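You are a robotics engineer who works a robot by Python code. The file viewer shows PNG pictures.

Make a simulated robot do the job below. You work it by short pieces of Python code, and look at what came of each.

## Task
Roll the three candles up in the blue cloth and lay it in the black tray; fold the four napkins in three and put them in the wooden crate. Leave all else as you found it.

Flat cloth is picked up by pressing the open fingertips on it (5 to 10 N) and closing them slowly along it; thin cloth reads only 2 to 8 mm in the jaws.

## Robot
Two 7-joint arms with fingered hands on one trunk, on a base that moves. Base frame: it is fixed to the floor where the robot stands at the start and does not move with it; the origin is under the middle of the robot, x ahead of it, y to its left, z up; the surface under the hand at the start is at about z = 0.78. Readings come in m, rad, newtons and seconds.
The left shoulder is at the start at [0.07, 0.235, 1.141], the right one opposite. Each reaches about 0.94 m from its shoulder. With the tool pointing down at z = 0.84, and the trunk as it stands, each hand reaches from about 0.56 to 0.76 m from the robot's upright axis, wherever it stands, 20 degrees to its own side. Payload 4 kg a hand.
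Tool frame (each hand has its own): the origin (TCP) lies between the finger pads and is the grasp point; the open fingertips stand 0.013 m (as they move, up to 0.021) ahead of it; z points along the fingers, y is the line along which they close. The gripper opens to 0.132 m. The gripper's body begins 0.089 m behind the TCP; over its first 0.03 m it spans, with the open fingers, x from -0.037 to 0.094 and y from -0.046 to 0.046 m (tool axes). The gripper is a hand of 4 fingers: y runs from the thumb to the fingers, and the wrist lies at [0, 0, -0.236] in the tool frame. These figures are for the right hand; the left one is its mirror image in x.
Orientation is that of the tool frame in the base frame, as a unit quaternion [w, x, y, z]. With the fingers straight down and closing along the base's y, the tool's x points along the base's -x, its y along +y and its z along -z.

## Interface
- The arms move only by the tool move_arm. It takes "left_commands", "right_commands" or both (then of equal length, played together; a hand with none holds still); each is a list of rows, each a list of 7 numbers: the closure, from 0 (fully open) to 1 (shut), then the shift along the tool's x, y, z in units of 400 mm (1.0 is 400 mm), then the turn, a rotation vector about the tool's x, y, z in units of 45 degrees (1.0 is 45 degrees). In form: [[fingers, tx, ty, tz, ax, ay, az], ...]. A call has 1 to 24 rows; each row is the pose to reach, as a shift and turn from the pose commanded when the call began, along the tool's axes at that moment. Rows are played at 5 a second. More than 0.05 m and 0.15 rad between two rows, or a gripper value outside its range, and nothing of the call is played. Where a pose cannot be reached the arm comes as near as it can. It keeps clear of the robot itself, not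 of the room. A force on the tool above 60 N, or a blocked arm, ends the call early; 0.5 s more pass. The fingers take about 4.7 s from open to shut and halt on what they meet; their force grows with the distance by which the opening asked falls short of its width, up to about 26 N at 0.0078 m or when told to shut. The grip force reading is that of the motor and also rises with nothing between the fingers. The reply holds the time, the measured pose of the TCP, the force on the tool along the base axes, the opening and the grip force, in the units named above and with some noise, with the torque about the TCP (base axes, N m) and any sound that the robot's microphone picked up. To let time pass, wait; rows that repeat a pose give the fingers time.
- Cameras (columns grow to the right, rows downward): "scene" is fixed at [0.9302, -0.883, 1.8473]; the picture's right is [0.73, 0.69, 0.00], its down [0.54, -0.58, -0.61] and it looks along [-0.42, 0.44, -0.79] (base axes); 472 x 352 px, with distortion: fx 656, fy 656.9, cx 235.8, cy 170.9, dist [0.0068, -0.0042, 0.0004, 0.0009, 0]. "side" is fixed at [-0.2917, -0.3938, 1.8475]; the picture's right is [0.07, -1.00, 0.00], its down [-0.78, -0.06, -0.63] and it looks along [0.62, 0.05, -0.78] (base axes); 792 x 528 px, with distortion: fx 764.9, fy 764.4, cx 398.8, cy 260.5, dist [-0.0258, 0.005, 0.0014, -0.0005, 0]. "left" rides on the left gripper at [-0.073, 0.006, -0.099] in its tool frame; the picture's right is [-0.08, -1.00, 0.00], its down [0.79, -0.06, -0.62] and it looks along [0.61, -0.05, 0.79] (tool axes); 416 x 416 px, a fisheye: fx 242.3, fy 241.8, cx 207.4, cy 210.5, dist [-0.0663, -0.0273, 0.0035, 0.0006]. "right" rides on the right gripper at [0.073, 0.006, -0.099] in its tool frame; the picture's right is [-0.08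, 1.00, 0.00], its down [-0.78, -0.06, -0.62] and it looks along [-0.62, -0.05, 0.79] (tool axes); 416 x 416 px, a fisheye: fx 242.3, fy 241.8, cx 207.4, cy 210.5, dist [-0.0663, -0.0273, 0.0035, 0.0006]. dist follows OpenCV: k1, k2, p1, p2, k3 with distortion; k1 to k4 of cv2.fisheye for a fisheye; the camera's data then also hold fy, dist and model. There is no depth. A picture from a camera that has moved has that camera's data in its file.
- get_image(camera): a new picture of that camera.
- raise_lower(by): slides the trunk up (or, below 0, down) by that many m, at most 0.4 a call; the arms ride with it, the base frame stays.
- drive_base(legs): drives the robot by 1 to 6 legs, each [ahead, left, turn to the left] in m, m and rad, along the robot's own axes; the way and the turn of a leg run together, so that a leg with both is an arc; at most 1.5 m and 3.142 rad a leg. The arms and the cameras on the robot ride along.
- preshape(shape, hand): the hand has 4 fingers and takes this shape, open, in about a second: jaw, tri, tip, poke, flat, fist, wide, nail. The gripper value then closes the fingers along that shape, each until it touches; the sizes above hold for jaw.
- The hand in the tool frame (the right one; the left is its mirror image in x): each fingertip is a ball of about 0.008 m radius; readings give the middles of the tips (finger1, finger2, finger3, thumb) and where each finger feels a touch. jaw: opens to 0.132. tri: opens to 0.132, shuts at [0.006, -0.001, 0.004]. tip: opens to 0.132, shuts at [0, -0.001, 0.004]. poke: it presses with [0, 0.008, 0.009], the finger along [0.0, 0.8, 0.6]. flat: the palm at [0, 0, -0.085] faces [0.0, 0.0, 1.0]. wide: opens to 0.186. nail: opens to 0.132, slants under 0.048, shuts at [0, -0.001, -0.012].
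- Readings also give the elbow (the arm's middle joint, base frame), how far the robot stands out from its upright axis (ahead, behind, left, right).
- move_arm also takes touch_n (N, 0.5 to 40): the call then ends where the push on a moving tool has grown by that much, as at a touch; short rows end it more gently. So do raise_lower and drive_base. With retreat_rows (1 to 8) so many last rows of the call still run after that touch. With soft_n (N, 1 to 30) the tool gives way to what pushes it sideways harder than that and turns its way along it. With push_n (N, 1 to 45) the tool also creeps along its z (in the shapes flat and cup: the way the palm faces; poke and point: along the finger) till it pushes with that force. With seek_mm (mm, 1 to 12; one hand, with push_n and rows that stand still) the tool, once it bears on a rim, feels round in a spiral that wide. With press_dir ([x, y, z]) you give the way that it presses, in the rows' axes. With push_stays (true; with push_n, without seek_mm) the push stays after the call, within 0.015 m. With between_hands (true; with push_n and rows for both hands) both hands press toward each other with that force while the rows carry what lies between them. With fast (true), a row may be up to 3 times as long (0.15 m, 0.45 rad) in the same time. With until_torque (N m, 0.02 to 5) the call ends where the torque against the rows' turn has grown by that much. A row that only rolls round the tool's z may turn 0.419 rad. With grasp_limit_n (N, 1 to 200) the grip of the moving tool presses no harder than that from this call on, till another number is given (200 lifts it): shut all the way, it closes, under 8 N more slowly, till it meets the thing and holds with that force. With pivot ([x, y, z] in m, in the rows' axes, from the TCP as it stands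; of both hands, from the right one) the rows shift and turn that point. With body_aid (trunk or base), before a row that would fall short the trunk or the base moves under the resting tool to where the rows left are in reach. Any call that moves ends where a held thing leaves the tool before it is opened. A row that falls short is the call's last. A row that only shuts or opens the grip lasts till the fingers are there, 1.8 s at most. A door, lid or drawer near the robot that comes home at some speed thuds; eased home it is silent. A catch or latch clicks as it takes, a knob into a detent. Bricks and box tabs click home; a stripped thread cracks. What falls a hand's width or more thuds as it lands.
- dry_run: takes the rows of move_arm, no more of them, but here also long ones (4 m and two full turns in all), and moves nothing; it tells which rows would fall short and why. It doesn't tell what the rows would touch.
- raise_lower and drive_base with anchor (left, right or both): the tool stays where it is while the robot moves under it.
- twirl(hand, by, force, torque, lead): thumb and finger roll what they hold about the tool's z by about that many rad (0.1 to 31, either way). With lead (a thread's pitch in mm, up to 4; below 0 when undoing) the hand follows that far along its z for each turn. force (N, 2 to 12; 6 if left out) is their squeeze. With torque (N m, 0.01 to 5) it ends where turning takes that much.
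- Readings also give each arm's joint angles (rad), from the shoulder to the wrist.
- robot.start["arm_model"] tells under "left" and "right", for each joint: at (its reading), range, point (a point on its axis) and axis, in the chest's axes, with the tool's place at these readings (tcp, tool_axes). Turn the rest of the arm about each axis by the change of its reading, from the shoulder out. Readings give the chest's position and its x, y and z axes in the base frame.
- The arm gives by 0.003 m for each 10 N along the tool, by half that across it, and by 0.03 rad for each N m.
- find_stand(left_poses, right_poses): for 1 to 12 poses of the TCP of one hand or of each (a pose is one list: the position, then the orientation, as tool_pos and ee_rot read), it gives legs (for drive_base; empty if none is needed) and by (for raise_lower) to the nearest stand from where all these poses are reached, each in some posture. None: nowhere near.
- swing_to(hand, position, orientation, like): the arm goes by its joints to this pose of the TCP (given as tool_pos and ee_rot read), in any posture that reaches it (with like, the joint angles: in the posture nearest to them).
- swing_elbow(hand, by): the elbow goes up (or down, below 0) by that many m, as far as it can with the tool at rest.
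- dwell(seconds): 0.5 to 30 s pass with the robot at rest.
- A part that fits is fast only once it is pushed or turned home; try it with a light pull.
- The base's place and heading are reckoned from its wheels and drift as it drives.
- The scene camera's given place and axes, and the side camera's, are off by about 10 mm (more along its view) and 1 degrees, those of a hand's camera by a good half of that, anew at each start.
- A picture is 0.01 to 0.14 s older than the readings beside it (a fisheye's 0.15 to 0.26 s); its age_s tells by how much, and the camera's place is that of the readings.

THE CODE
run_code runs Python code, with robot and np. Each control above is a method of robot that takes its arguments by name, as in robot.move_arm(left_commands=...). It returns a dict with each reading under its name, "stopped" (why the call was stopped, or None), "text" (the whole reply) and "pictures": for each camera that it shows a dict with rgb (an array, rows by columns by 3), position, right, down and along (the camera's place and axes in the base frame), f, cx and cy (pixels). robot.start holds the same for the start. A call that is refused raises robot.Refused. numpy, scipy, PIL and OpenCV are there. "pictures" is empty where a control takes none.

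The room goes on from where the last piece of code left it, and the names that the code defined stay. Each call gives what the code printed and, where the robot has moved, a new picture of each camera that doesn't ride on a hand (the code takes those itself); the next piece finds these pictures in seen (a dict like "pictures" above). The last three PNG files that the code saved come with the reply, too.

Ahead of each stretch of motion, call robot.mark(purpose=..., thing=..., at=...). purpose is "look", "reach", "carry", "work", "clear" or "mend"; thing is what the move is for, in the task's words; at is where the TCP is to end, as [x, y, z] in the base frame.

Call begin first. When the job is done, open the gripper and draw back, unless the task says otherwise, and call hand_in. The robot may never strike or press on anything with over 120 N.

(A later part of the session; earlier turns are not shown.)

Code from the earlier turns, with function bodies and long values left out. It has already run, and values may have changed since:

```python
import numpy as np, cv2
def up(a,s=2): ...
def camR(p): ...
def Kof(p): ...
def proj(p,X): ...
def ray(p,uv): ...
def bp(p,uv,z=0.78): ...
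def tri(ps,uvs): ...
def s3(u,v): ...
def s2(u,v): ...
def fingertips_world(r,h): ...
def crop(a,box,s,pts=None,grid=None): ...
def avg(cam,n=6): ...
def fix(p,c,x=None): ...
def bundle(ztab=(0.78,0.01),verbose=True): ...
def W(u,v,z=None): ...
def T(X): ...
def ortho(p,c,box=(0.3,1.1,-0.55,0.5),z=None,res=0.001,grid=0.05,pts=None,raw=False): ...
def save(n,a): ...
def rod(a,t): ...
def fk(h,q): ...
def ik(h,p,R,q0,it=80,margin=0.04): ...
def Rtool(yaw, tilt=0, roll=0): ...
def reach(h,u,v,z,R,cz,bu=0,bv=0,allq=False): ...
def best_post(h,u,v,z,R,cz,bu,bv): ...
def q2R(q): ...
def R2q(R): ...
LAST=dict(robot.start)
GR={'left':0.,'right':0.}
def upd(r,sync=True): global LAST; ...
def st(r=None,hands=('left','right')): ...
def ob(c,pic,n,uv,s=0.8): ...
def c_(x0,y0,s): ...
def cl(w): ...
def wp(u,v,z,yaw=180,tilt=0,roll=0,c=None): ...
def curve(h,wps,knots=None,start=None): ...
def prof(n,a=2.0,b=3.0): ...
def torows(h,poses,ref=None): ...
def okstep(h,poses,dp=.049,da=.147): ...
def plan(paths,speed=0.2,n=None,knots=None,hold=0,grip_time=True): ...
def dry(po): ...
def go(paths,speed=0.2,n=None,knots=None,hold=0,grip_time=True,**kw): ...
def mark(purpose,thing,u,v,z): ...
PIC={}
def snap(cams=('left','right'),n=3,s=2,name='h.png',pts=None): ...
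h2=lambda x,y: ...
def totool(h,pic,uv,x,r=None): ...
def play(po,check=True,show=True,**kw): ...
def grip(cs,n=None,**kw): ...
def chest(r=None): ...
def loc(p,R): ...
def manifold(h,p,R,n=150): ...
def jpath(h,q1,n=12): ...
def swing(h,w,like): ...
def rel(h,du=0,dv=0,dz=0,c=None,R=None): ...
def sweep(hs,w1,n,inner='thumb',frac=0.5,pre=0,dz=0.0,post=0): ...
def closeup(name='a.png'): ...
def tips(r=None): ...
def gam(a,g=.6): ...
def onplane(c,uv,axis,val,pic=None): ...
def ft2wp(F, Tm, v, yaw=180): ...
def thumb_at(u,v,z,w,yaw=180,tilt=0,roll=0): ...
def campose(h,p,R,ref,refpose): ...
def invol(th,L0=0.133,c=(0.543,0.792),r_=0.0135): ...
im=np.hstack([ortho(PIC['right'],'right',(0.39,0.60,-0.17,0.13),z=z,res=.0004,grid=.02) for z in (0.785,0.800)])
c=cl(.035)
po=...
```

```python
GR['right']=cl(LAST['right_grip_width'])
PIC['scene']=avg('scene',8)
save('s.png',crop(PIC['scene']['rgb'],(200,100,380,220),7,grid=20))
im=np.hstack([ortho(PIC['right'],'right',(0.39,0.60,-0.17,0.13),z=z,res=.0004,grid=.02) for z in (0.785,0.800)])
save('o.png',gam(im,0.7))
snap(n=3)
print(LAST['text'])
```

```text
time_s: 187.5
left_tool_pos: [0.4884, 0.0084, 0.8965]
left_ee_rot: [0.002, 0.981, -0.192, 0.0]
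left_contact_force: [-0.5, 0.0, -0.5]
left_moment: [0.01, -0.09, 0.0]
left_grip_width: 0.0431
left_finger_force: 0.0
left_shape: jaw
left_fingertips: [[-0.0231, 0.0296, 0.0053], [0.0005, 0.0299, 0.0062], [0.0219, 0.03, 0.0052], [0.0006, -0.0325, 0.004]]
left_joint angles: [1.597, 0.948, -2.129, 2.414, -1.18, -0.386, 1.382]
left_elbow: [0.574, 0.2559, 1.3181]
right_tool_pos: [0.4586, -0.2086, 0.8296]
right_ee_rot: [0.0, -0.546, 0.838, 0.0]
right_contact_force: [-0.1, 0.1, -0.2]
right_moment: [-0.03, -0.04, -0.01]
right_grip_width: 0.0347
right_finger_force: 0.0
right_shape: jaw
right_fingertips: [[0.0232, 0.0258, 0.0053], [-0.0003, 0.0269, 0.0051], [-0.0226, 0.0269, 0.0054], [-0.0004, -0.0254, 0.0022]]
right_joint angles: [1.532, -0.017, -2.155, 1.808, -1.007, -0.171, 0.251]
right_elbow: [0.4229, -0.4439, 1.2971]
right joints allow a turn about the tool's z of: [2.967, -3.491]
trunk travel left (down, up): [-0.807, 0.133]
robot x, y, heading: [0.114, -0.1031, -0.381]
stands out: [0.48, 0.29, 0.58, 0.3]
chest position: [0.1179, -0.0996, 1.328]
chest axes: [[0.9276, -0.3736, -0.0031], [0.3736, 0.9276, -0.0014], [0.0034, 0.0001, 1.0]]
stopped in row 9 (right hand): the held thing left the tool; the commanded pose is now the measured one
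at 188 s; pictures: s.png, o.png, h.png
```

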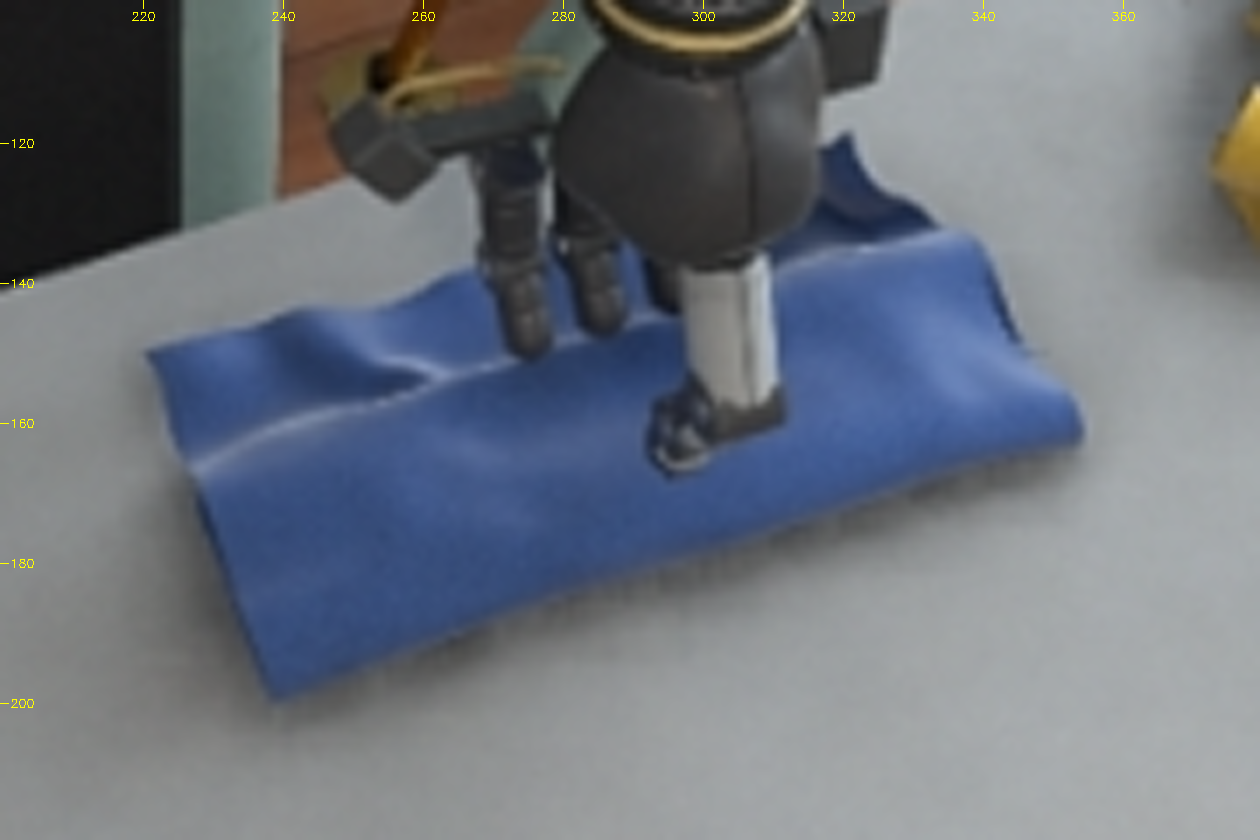

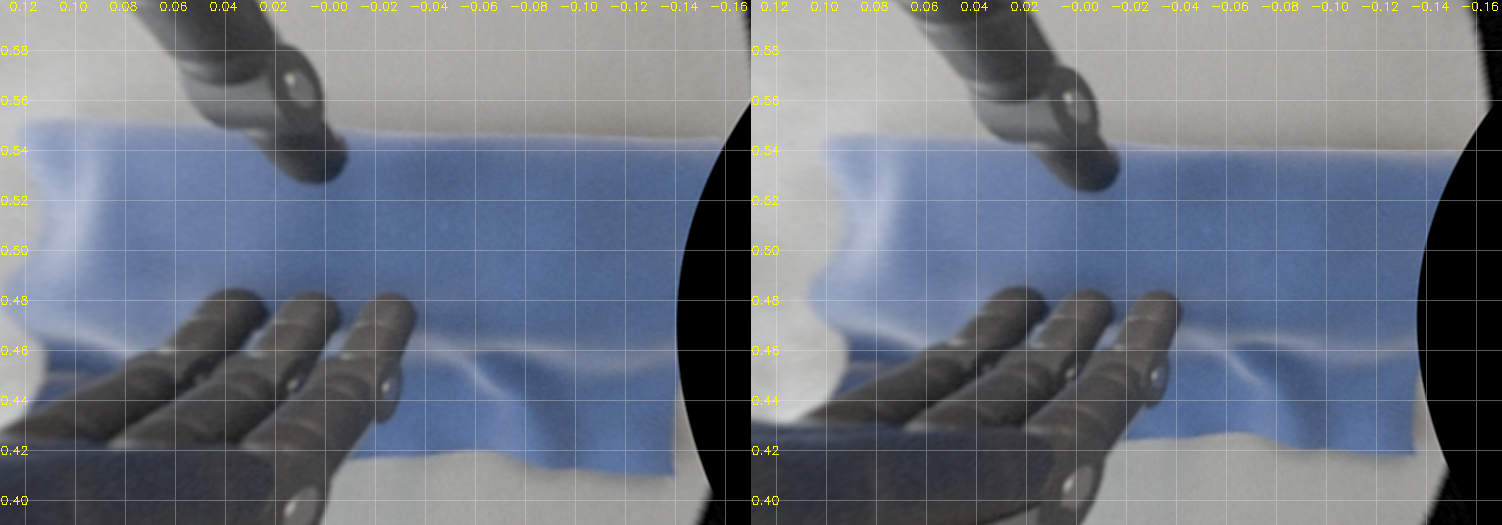

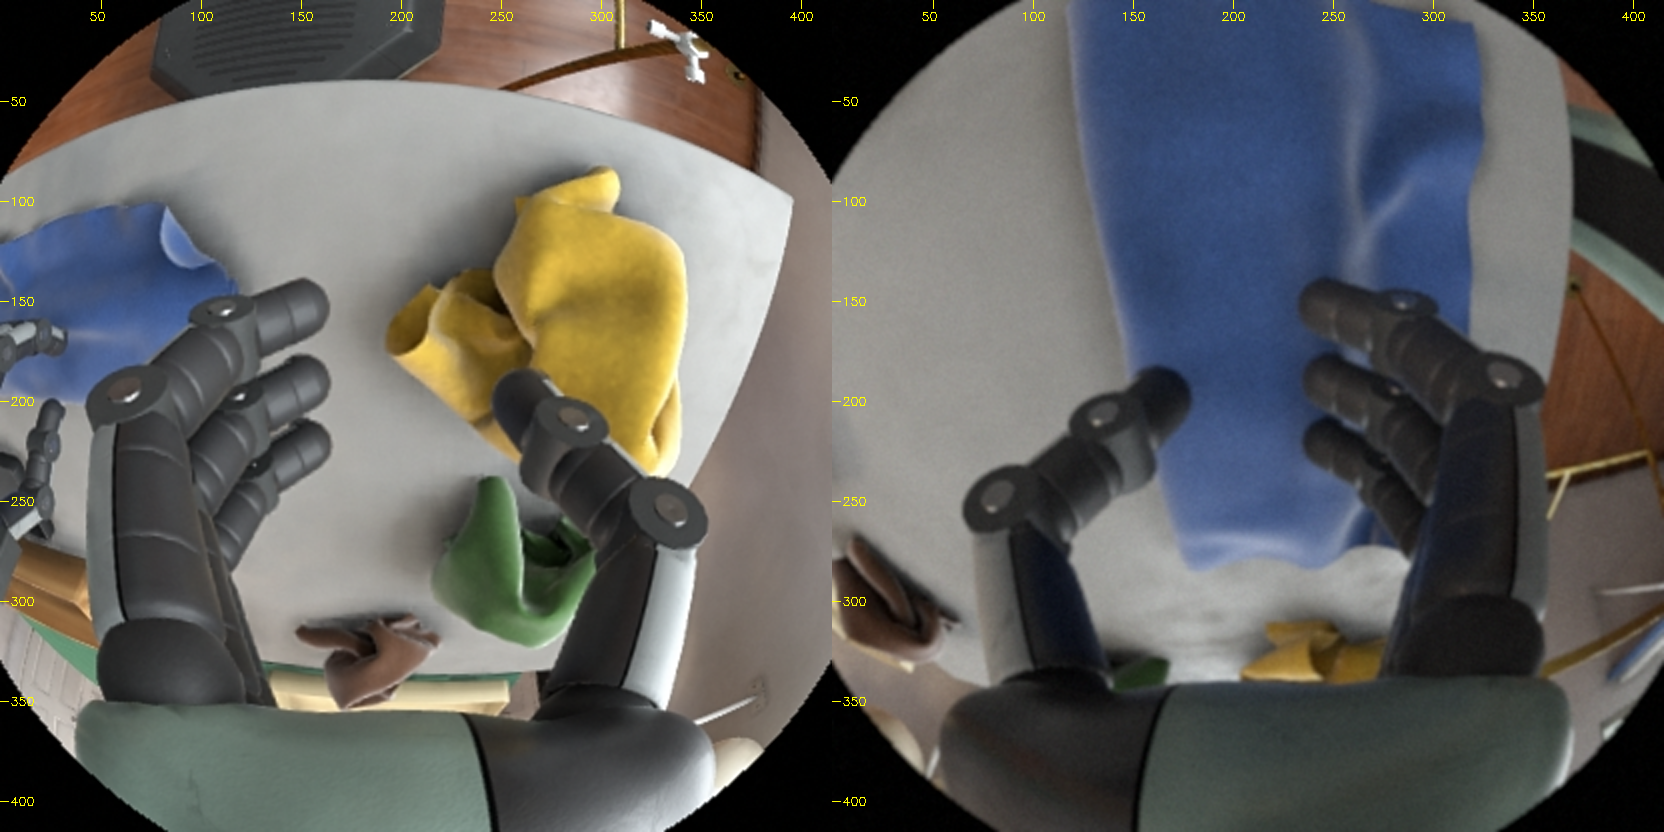

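```python
mark('mend','blue cloth roll',0.497,-0.022,0.796)
r=go({'right':[wp(0.503,-0.022,0.828,178,c=cl(.075)),wp(0.503,-0.022,0.818,178,c=cl(.092)),wp(0.503,-0.022,0.7963,178,c=cl(.092))]},n=16,knots=[0,.36,.62,1] if False else None,touch_n=6,grasp_limit_n=10)
tips()
```

```text
rows 16
t 191.2 stopped None {}
  right T [0.503, -0.0218, 0.7963] y [-1.0, 0.03, 0.0] z [-0.0, -0.0, -1.0] F [-0.3, -0.0, -0.1] w 0.0902 gf 0.0 elb [0.55, -0.25, 1.27] q [1.46, -0.04, -2.2, 1.73, -0.97, -0.2, 0.2]
   tips left [[0.4266, 0.8913], [0.4502, 0.8904], [0.4716, 0.8914], [0.4504, 0.8924]]
   tips right [[0.4484, 0.7901], [0.4488, 0.7901], [0.4507, 0.7896], [0.559, 0.7916]]
at 191 s; pictures: scene, side
```

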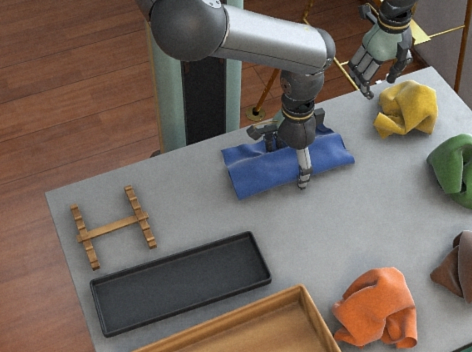

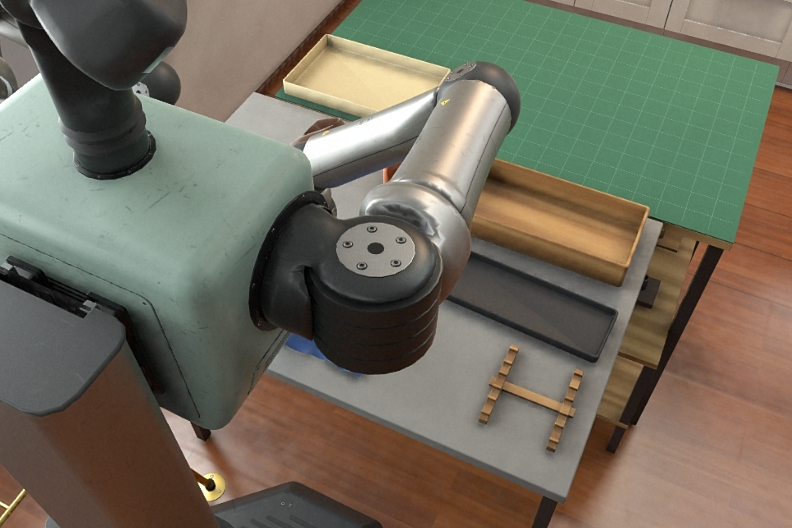

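```python
po=sweep(['right'],0.056,7,inner='finger',frac=.12,dz=.0012)
p,R,c=po['right'][-1]
po['right']+=[(p,R,cl(w)) for w in (.05,.044,.038,.032,.026,.02)]
r=play(po,grasp_limit_n=14)
tips(); closeup()
```

```text
rows 13
t 195.0 stopped None {'right_touch': [None, None, None, [0.0001, -0.031, 0.003]]}
  right T [0.499, -0.022, 0.7953] y [-1.0, 0.03, -0.0] z [0.0, -0.0, -1.0] F [0.3, 0.0, 2.1] w 0.0614 gf 13.8 elb [0.56, -0.25, 1.27] q [1.46, -0.04, -2.2, 1.74, -0.97, -0.21, 0.21]
   tips left [[0.4265, 0.8913], [0.4501, 0.8904], [0.4715, 0.8914], [0.4504, 0.8924]]
   tips right [[0.458, 0.7904], [0.4584, 0.7898], [0.4604, 0.7898], [0.5392, 0.7915]]
at 195 s; pictures: scene, side, a.png
```

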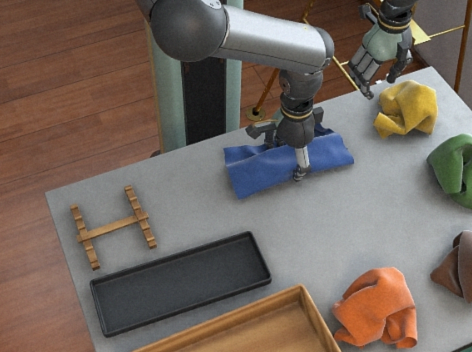

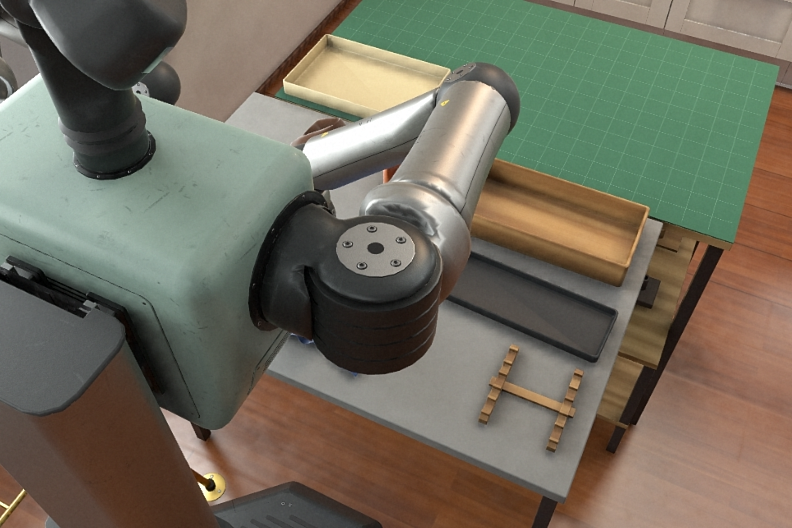

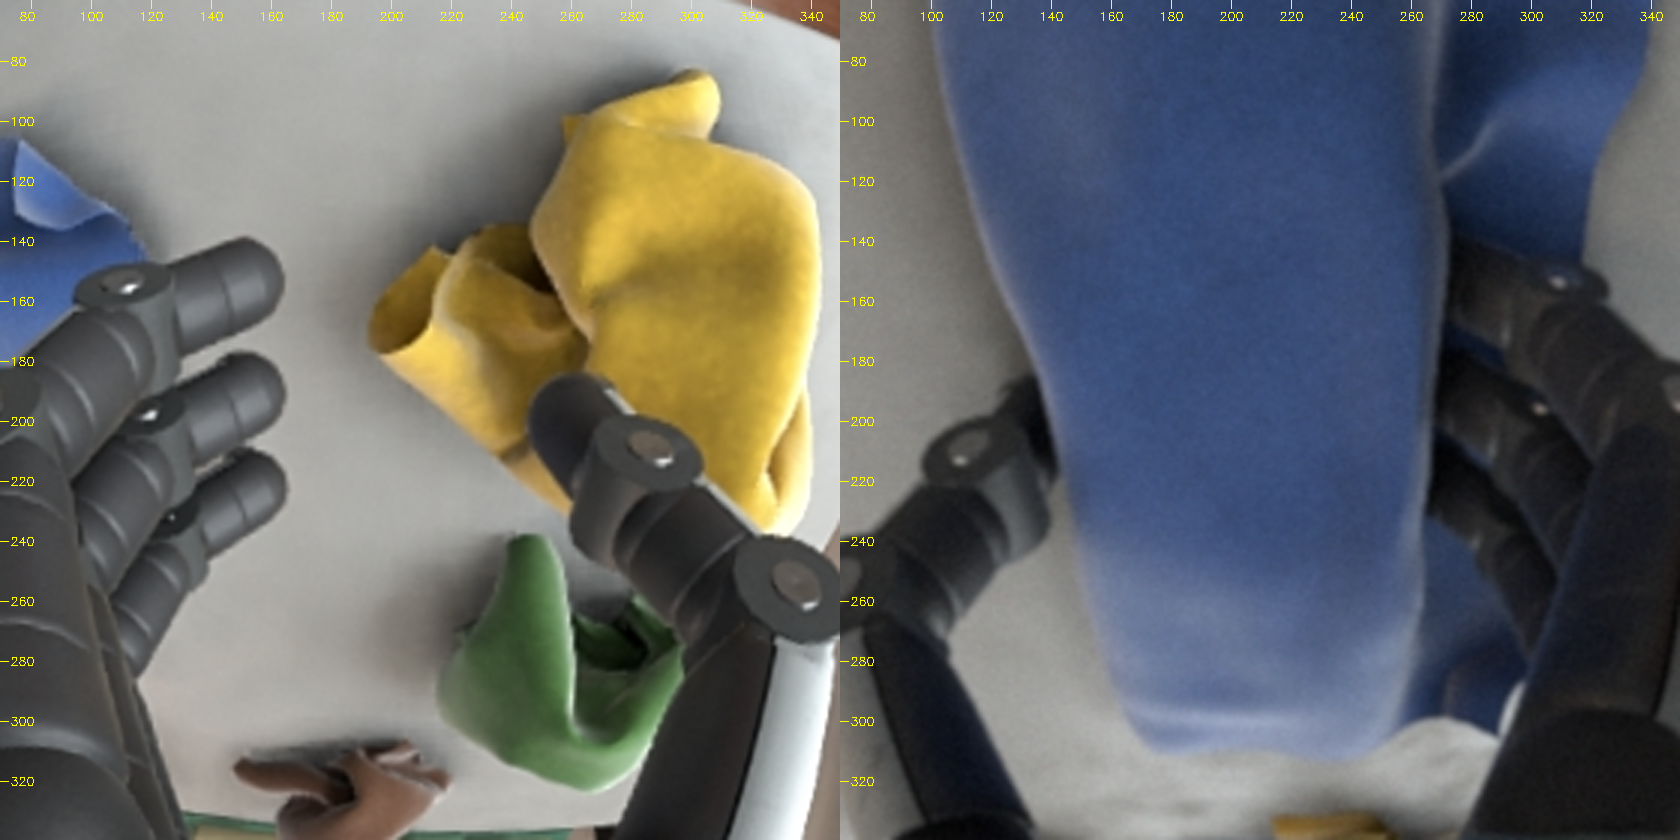

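```python
mark('carry','blue cloth roll',0.499,-0.022,0.803)
r=play({'right':[rel('right',dz=.0008*k) for k in range(1,10)]},grasp_limit_n=14)
tips(); closeup(); print(r['right_moment'])
```

```text
rows 9
t 197.3 stopped None {}
  right T [0.4989, -0.0217, 0.8045] y [-1.0, 0.03, 0.0] z [0.0, 0.0, -1.0] F [-1.2, -0.6, 6.4] w 0.0397 gf 14.3 elb [0.56, -0.25, 1.28] q [1.48, -0.03, -2.18, 1.76, -0.98, -0.21, 0.22]
   tips left [[0.4263, 0.8912], [0.4499, 0.8903], [0.4713, 0.8913], [0.4502, 0.8923]]
   tips right [[0.4702, 0.8004], [0.4711, 0.8006], [0.4715, 0.7993], [0.5244, 0.8023]]
[0.02, -0.02, 0.01]
at 197 s; pictures: scene, side, a.png
```

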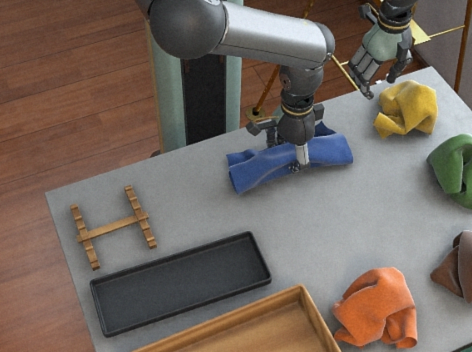

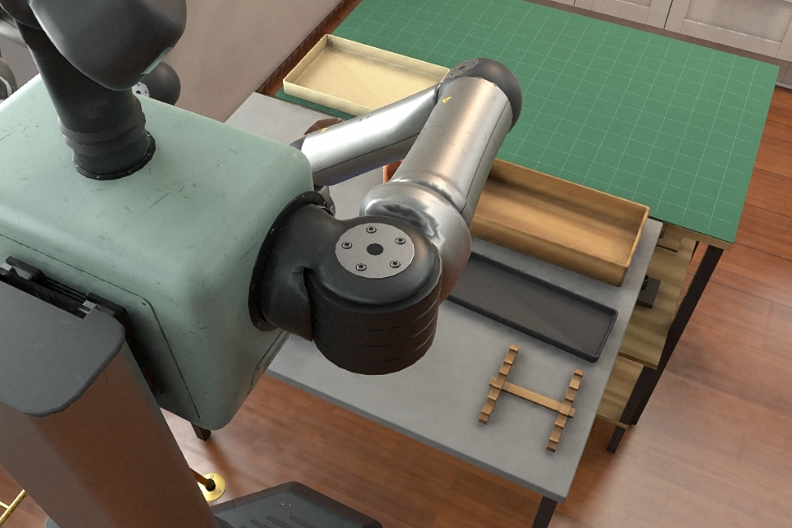

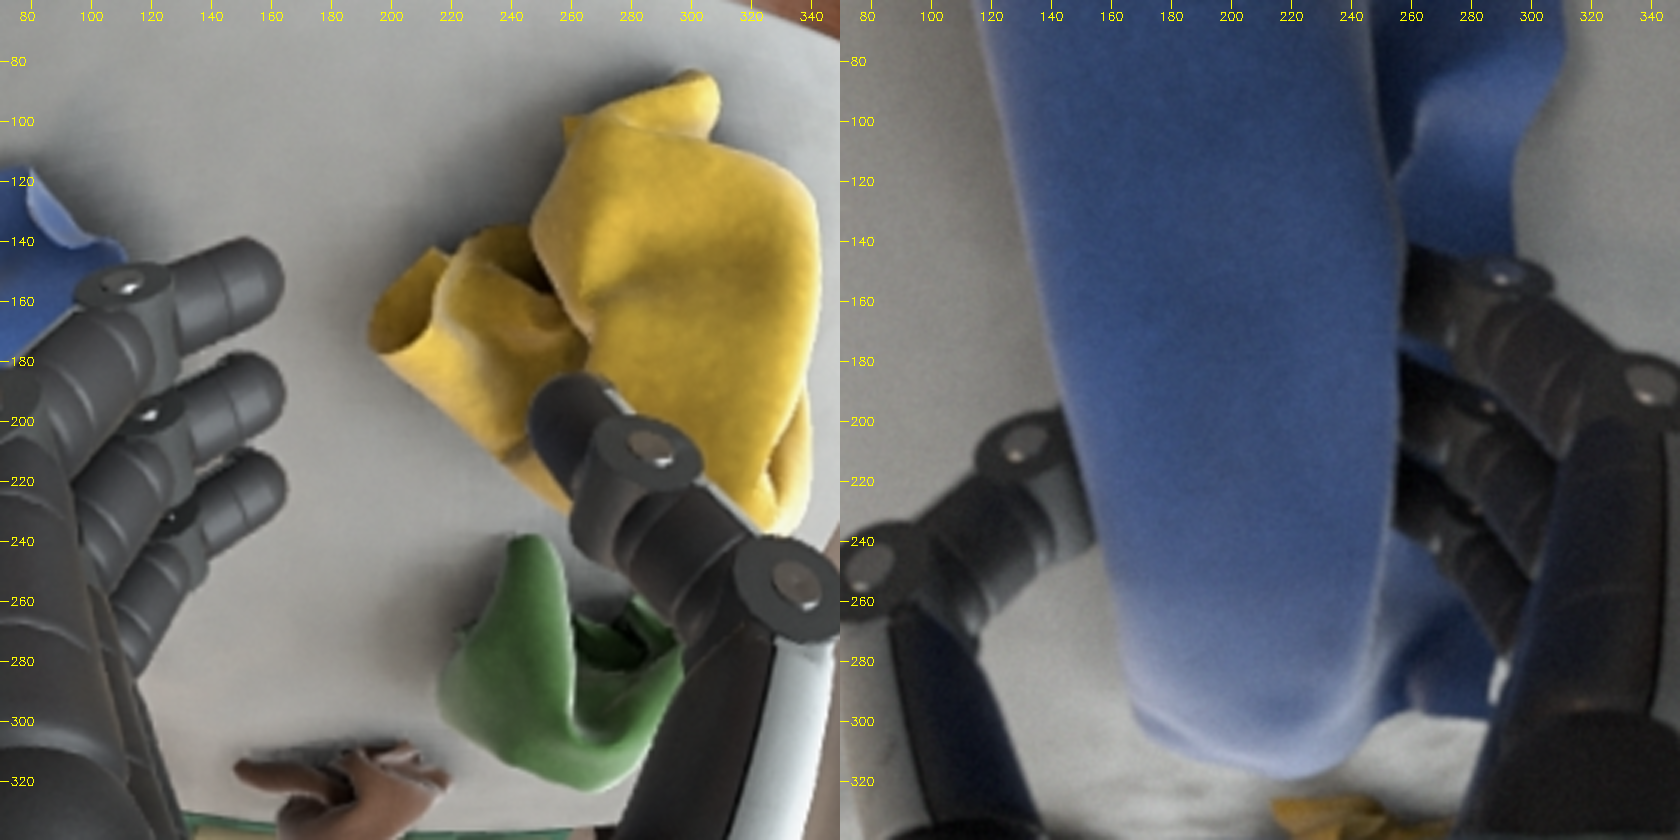

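```python
mark('carry','blue cloth roll',0.499,-0.022,0.82)
ds=np.cumsum([.001,.001,.0012,.0014,.0016,.002,.0024,.003,.003,.002])
r=play({'right':[rel('right',dz=d) for d in ds]},grasp_limit_n=14)
tips(); closeup(); print(r['right_moment'])
PIC['scene']=avg('scene',8)
save('s.png',crop(PIC['scene']['rgb'],(200,100,380,220),7,grid=20))
```

```text
rows 10
t 199.8 stopped None {'right_touch': [None, None, None, [-0.0004, -0.0093, 0.0049]]}
  right T [0.4992, -0.0223, 0.8206] y [-1.0, 0.03, 0.0] z [0.0, 0.0, -1.0] F [-0.2, -0.1, -1.6] w 0.0223 gf 12.5 elb [0.56, -0.25, 1.29] q [1.51, -0.02, -2.16, 1.8, -1.01, -0.19, 0.24]
   tips left [[0.4266, 0.8914], [0.4502, 0.8905], [0.4716, 0.8915], [0.4505, 0.8925]]
   tips right [[0.479, 0.8154], [0.481, 0.8156], [0.4811, 0.815], [0.5163, 0.8187]]
[-0.01, -0.04, -0.01]
at 201 s; pictures: scene, side, a.png, s.png
```

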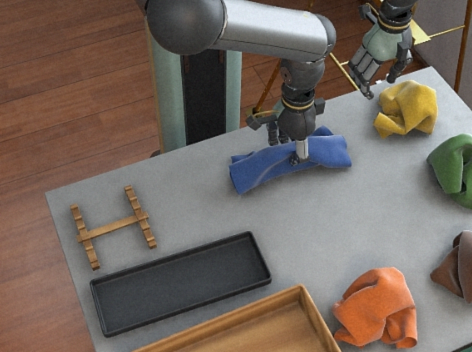

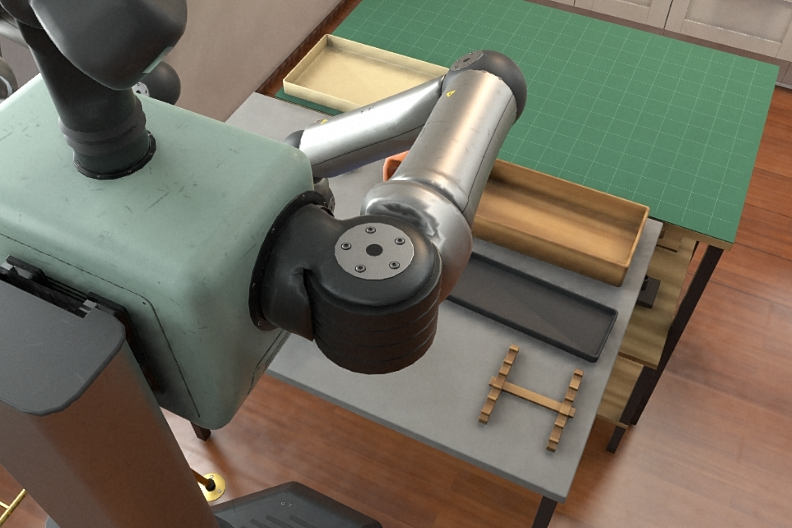

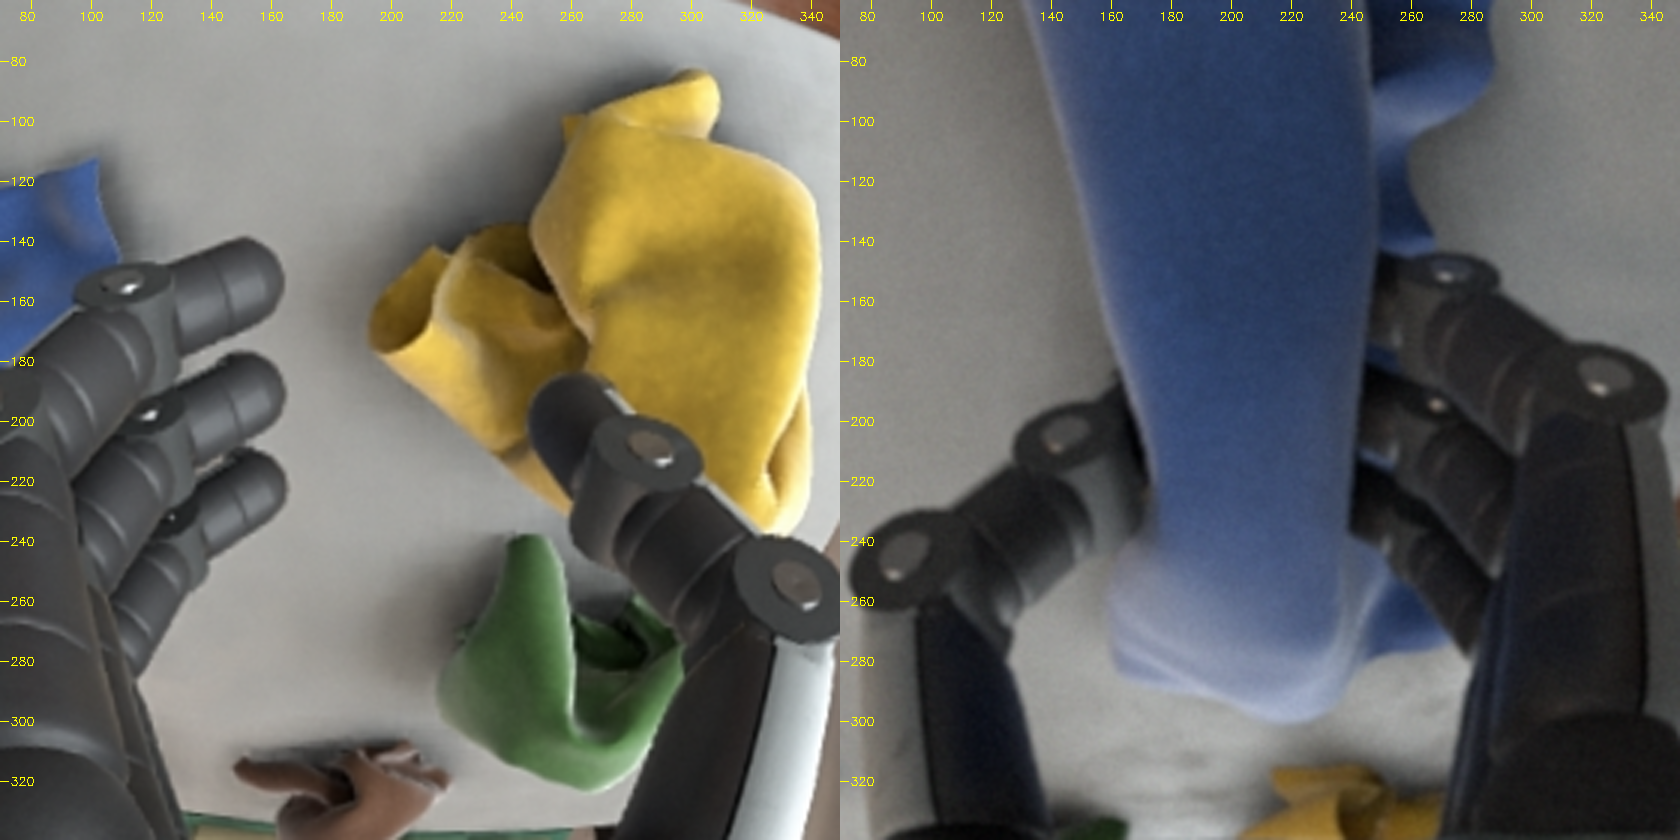

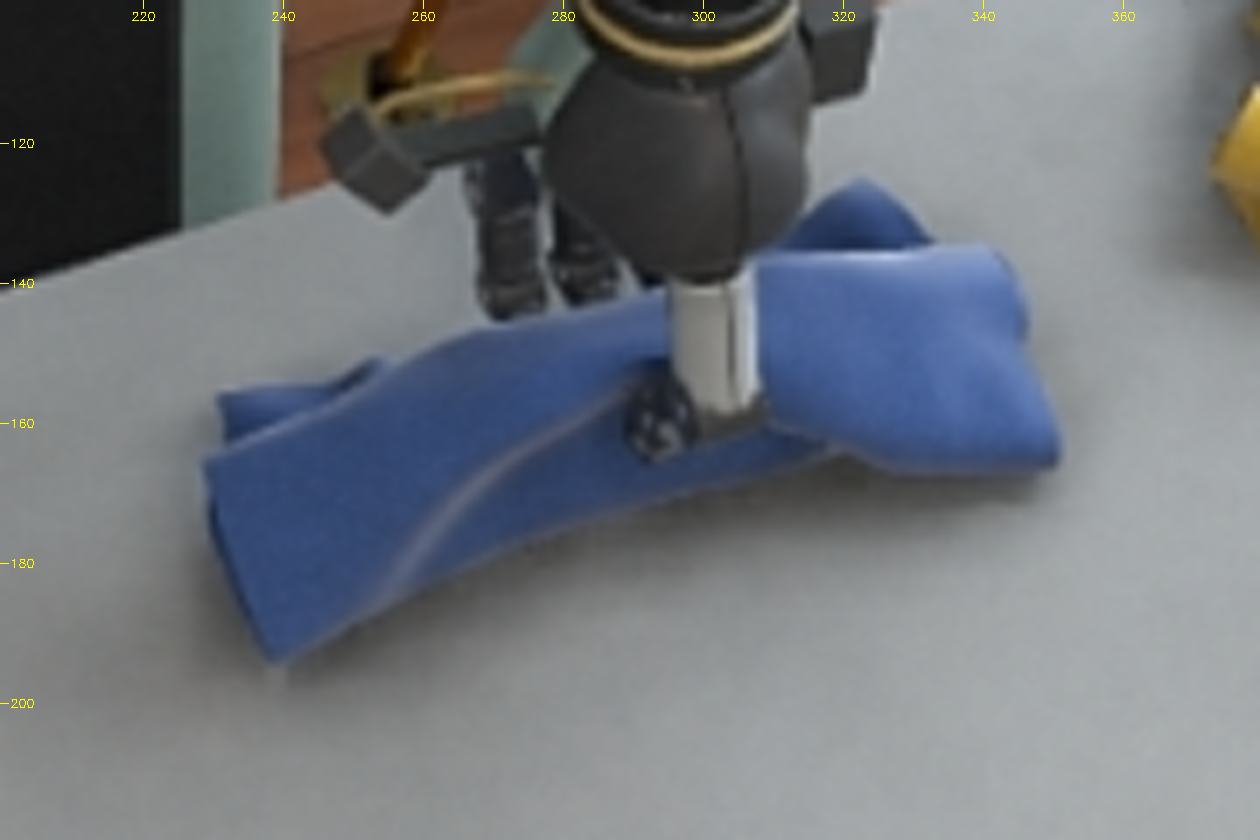

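```python
mark('carry','blue cloth roll',0.505,-0.025,0.85)
ds=np.cumsum([.0015,.002,.0025,.003,.004,.004,.004,.003,.002])
r=play({'right':[rel('right',dz=d,c=cl(.012)) for d in ds]},grasp_limit_n=12)
tips(); closeup(); print(r['right_moment'])
PIC['scene']=avg('scene',8)
save('s.png',crop(PIC['scene']['rgb'],(200,100,380,220),7,grid=20))
```

```text
rows 9
t 202.8 stopped None {}
  right T [0.4987, -0.0219, 0.8467] y [-1.0, 0.03, 0.0] z [0.0, 0.0, -1.0] F [-0.2, -0.2, -0.1] w 0.0068 gf 0.6 elb [0.56, -0.26, 1.3] q [1.55, -0.0, -2.12, 1.85, -1.05, -0.17, 0.28]
   tips left [[0.4265, 0.8913], [0.4501, 0.8904], [0.4715, 0.8914], [0.4504, 0.8924]]
   tips right [[0.4857, 0.8417], [0.4862, 0.8417], [0.4878, 0.8416], [0.5095, 0.8434]]
[0.03, -0.07, -0.01]
at 203 s; pictures: scene, side, a.png, s.png
```

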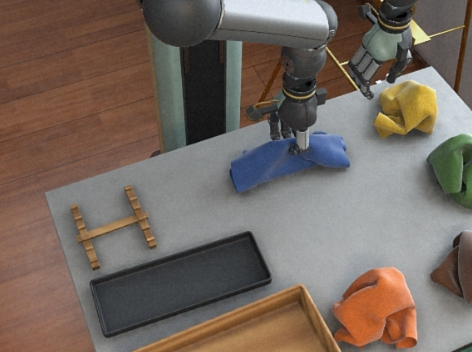

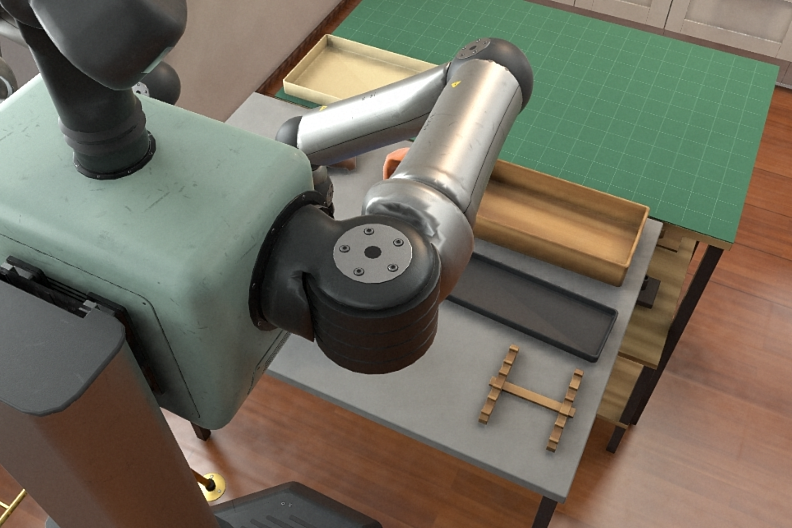

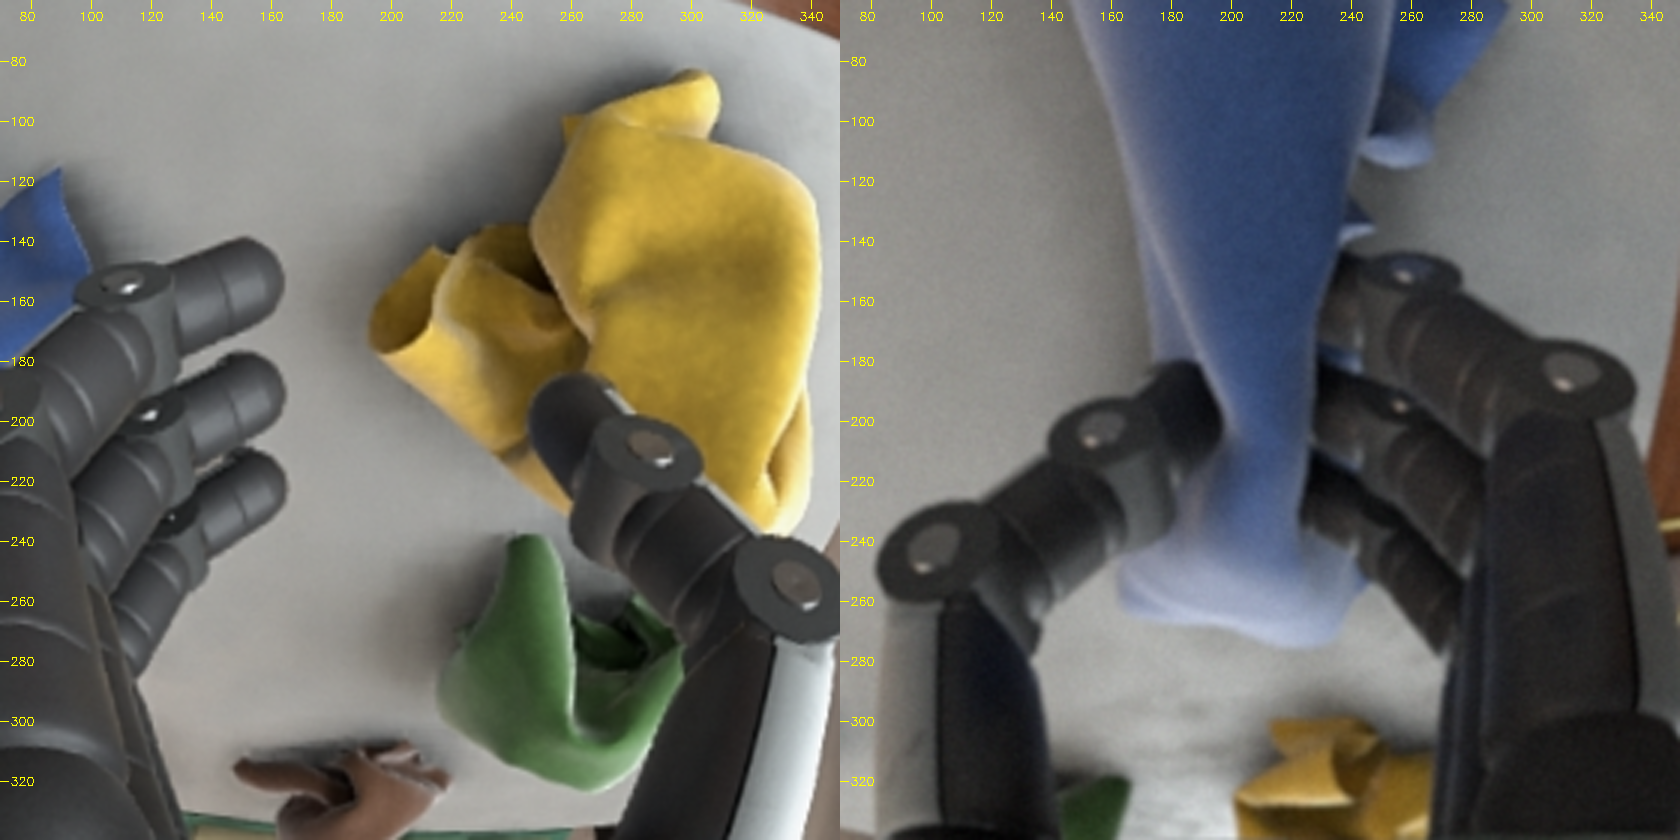

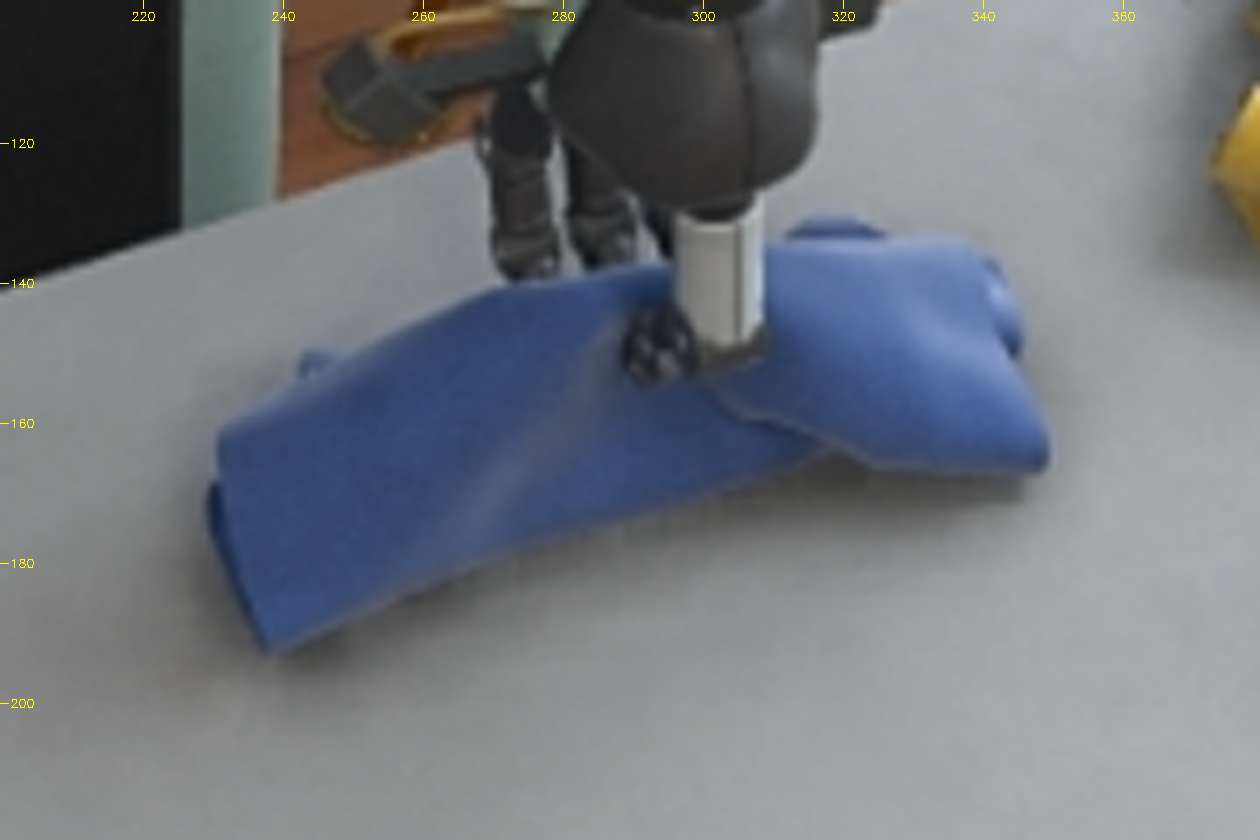

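```python
GR['right']=cl(.012)
snap(n=6)
im=np.hstack([ortho(PIC['right'],'right',(0.42,0.58,-0.17,0.13),z=z,res=.0004,grid=.02) for z in (0.792,)]+[ortho(PIC['scene'],'scene',(0.42,0.58,-0.17,0.13),z=0.79,res=.0004,grid=.02)])
save('o.png',gam(im,0.7))
save('a.png',gam(crop(PIC['left']['rgb'],(0,80,140,240),6,grid=20),.7))
```

```text
at 203 s; pictures: h.png, o.png, a.png
```

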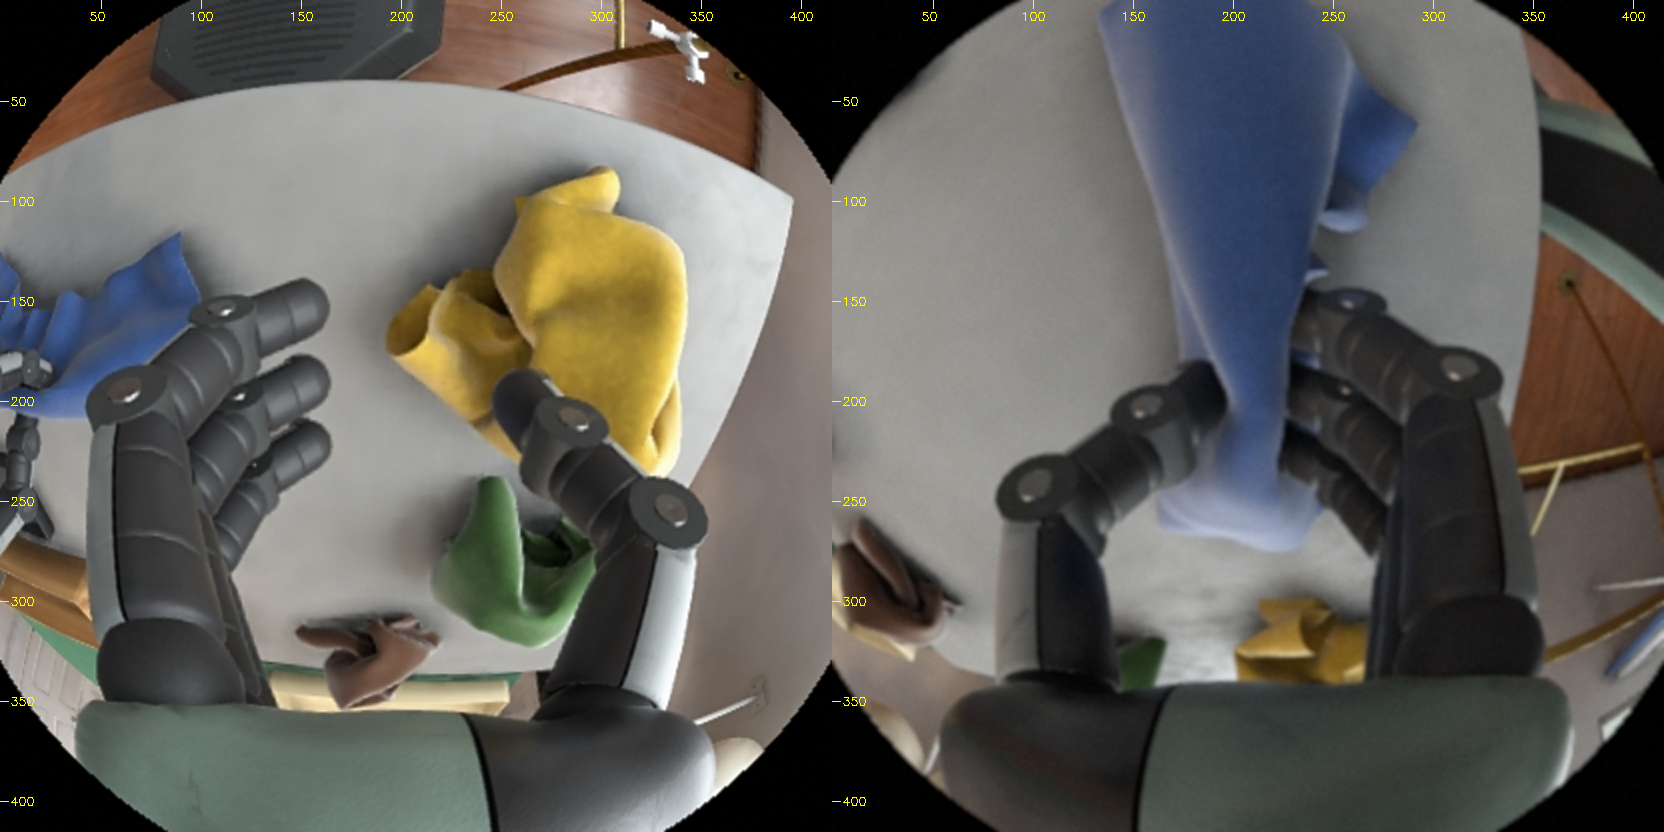

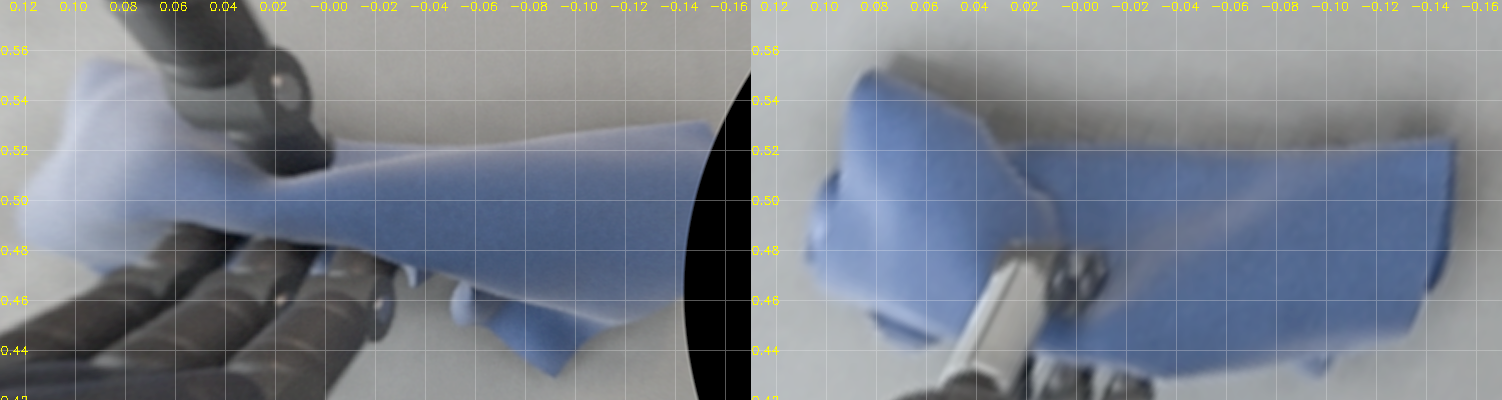

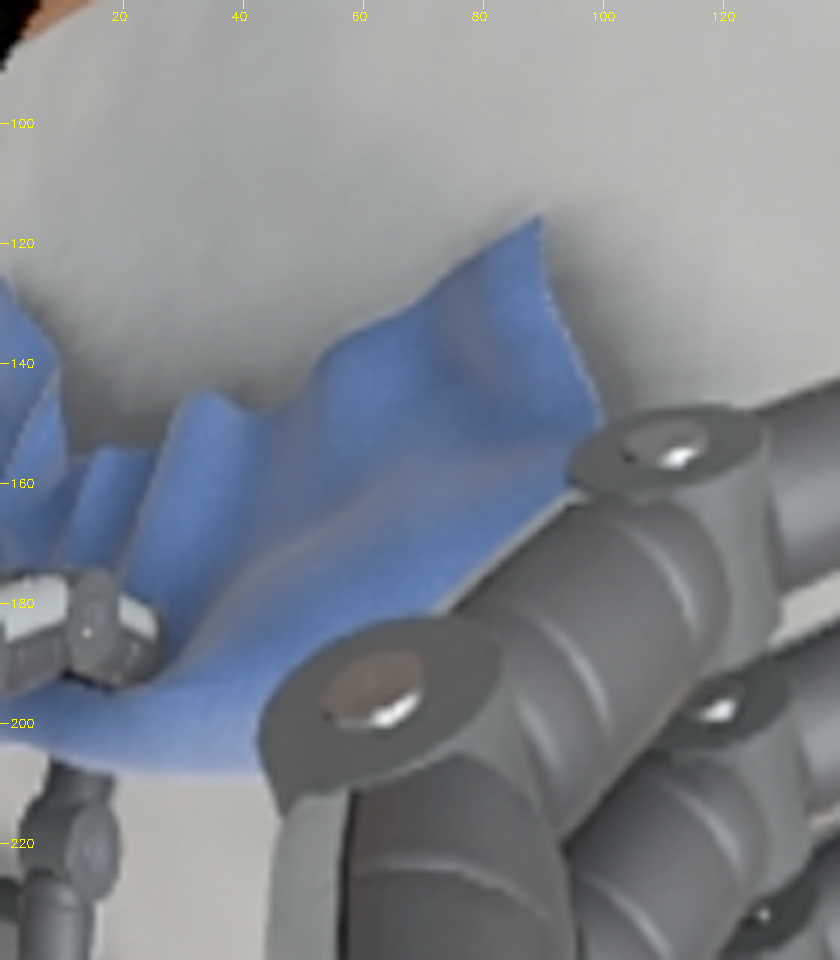

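```python
mark('mend','blue cloth roll',0.5,-0.022,0.814)
r=go({'right':[wp(0.4995,-0.022,0.840,179,-2,c=cl(.024)),wp(0.5,-0.022,0.828,179,-4,c=cl(.030)),wp(0.5,-0.022,0.812,179,-4,c=cl(.030))]},n=10,touch_n=3,grasp_limit_n=10)
tips(); closeup()
```

```text
rows 10
t 205.6 stopped None {}
  right T [0.5006, -0.0225, 0.8119] y [-1.0, 0.02, 0.07] z [-0.07, 0.0, -1.0] F [-0.1, 0.1, 0.1] w 0.031 gf 0.0 elb [0.56, -0.26, 1.28] q [1.49, -0.01, -2.17, 1.74, -0.98, -0.11, 0.17]
   tips left [[0.4266, 0.8913], [0.4502, 0.8904], [0.4716, 0.8914], [0.4504, 0.8924]]
   tips right [[0.4769, 0.8089], [0.4766, 0.8074], [0.4787, 0.8084], [0.525, 0.8064]]
at 206 s; pictures: scene, side, a.png
```

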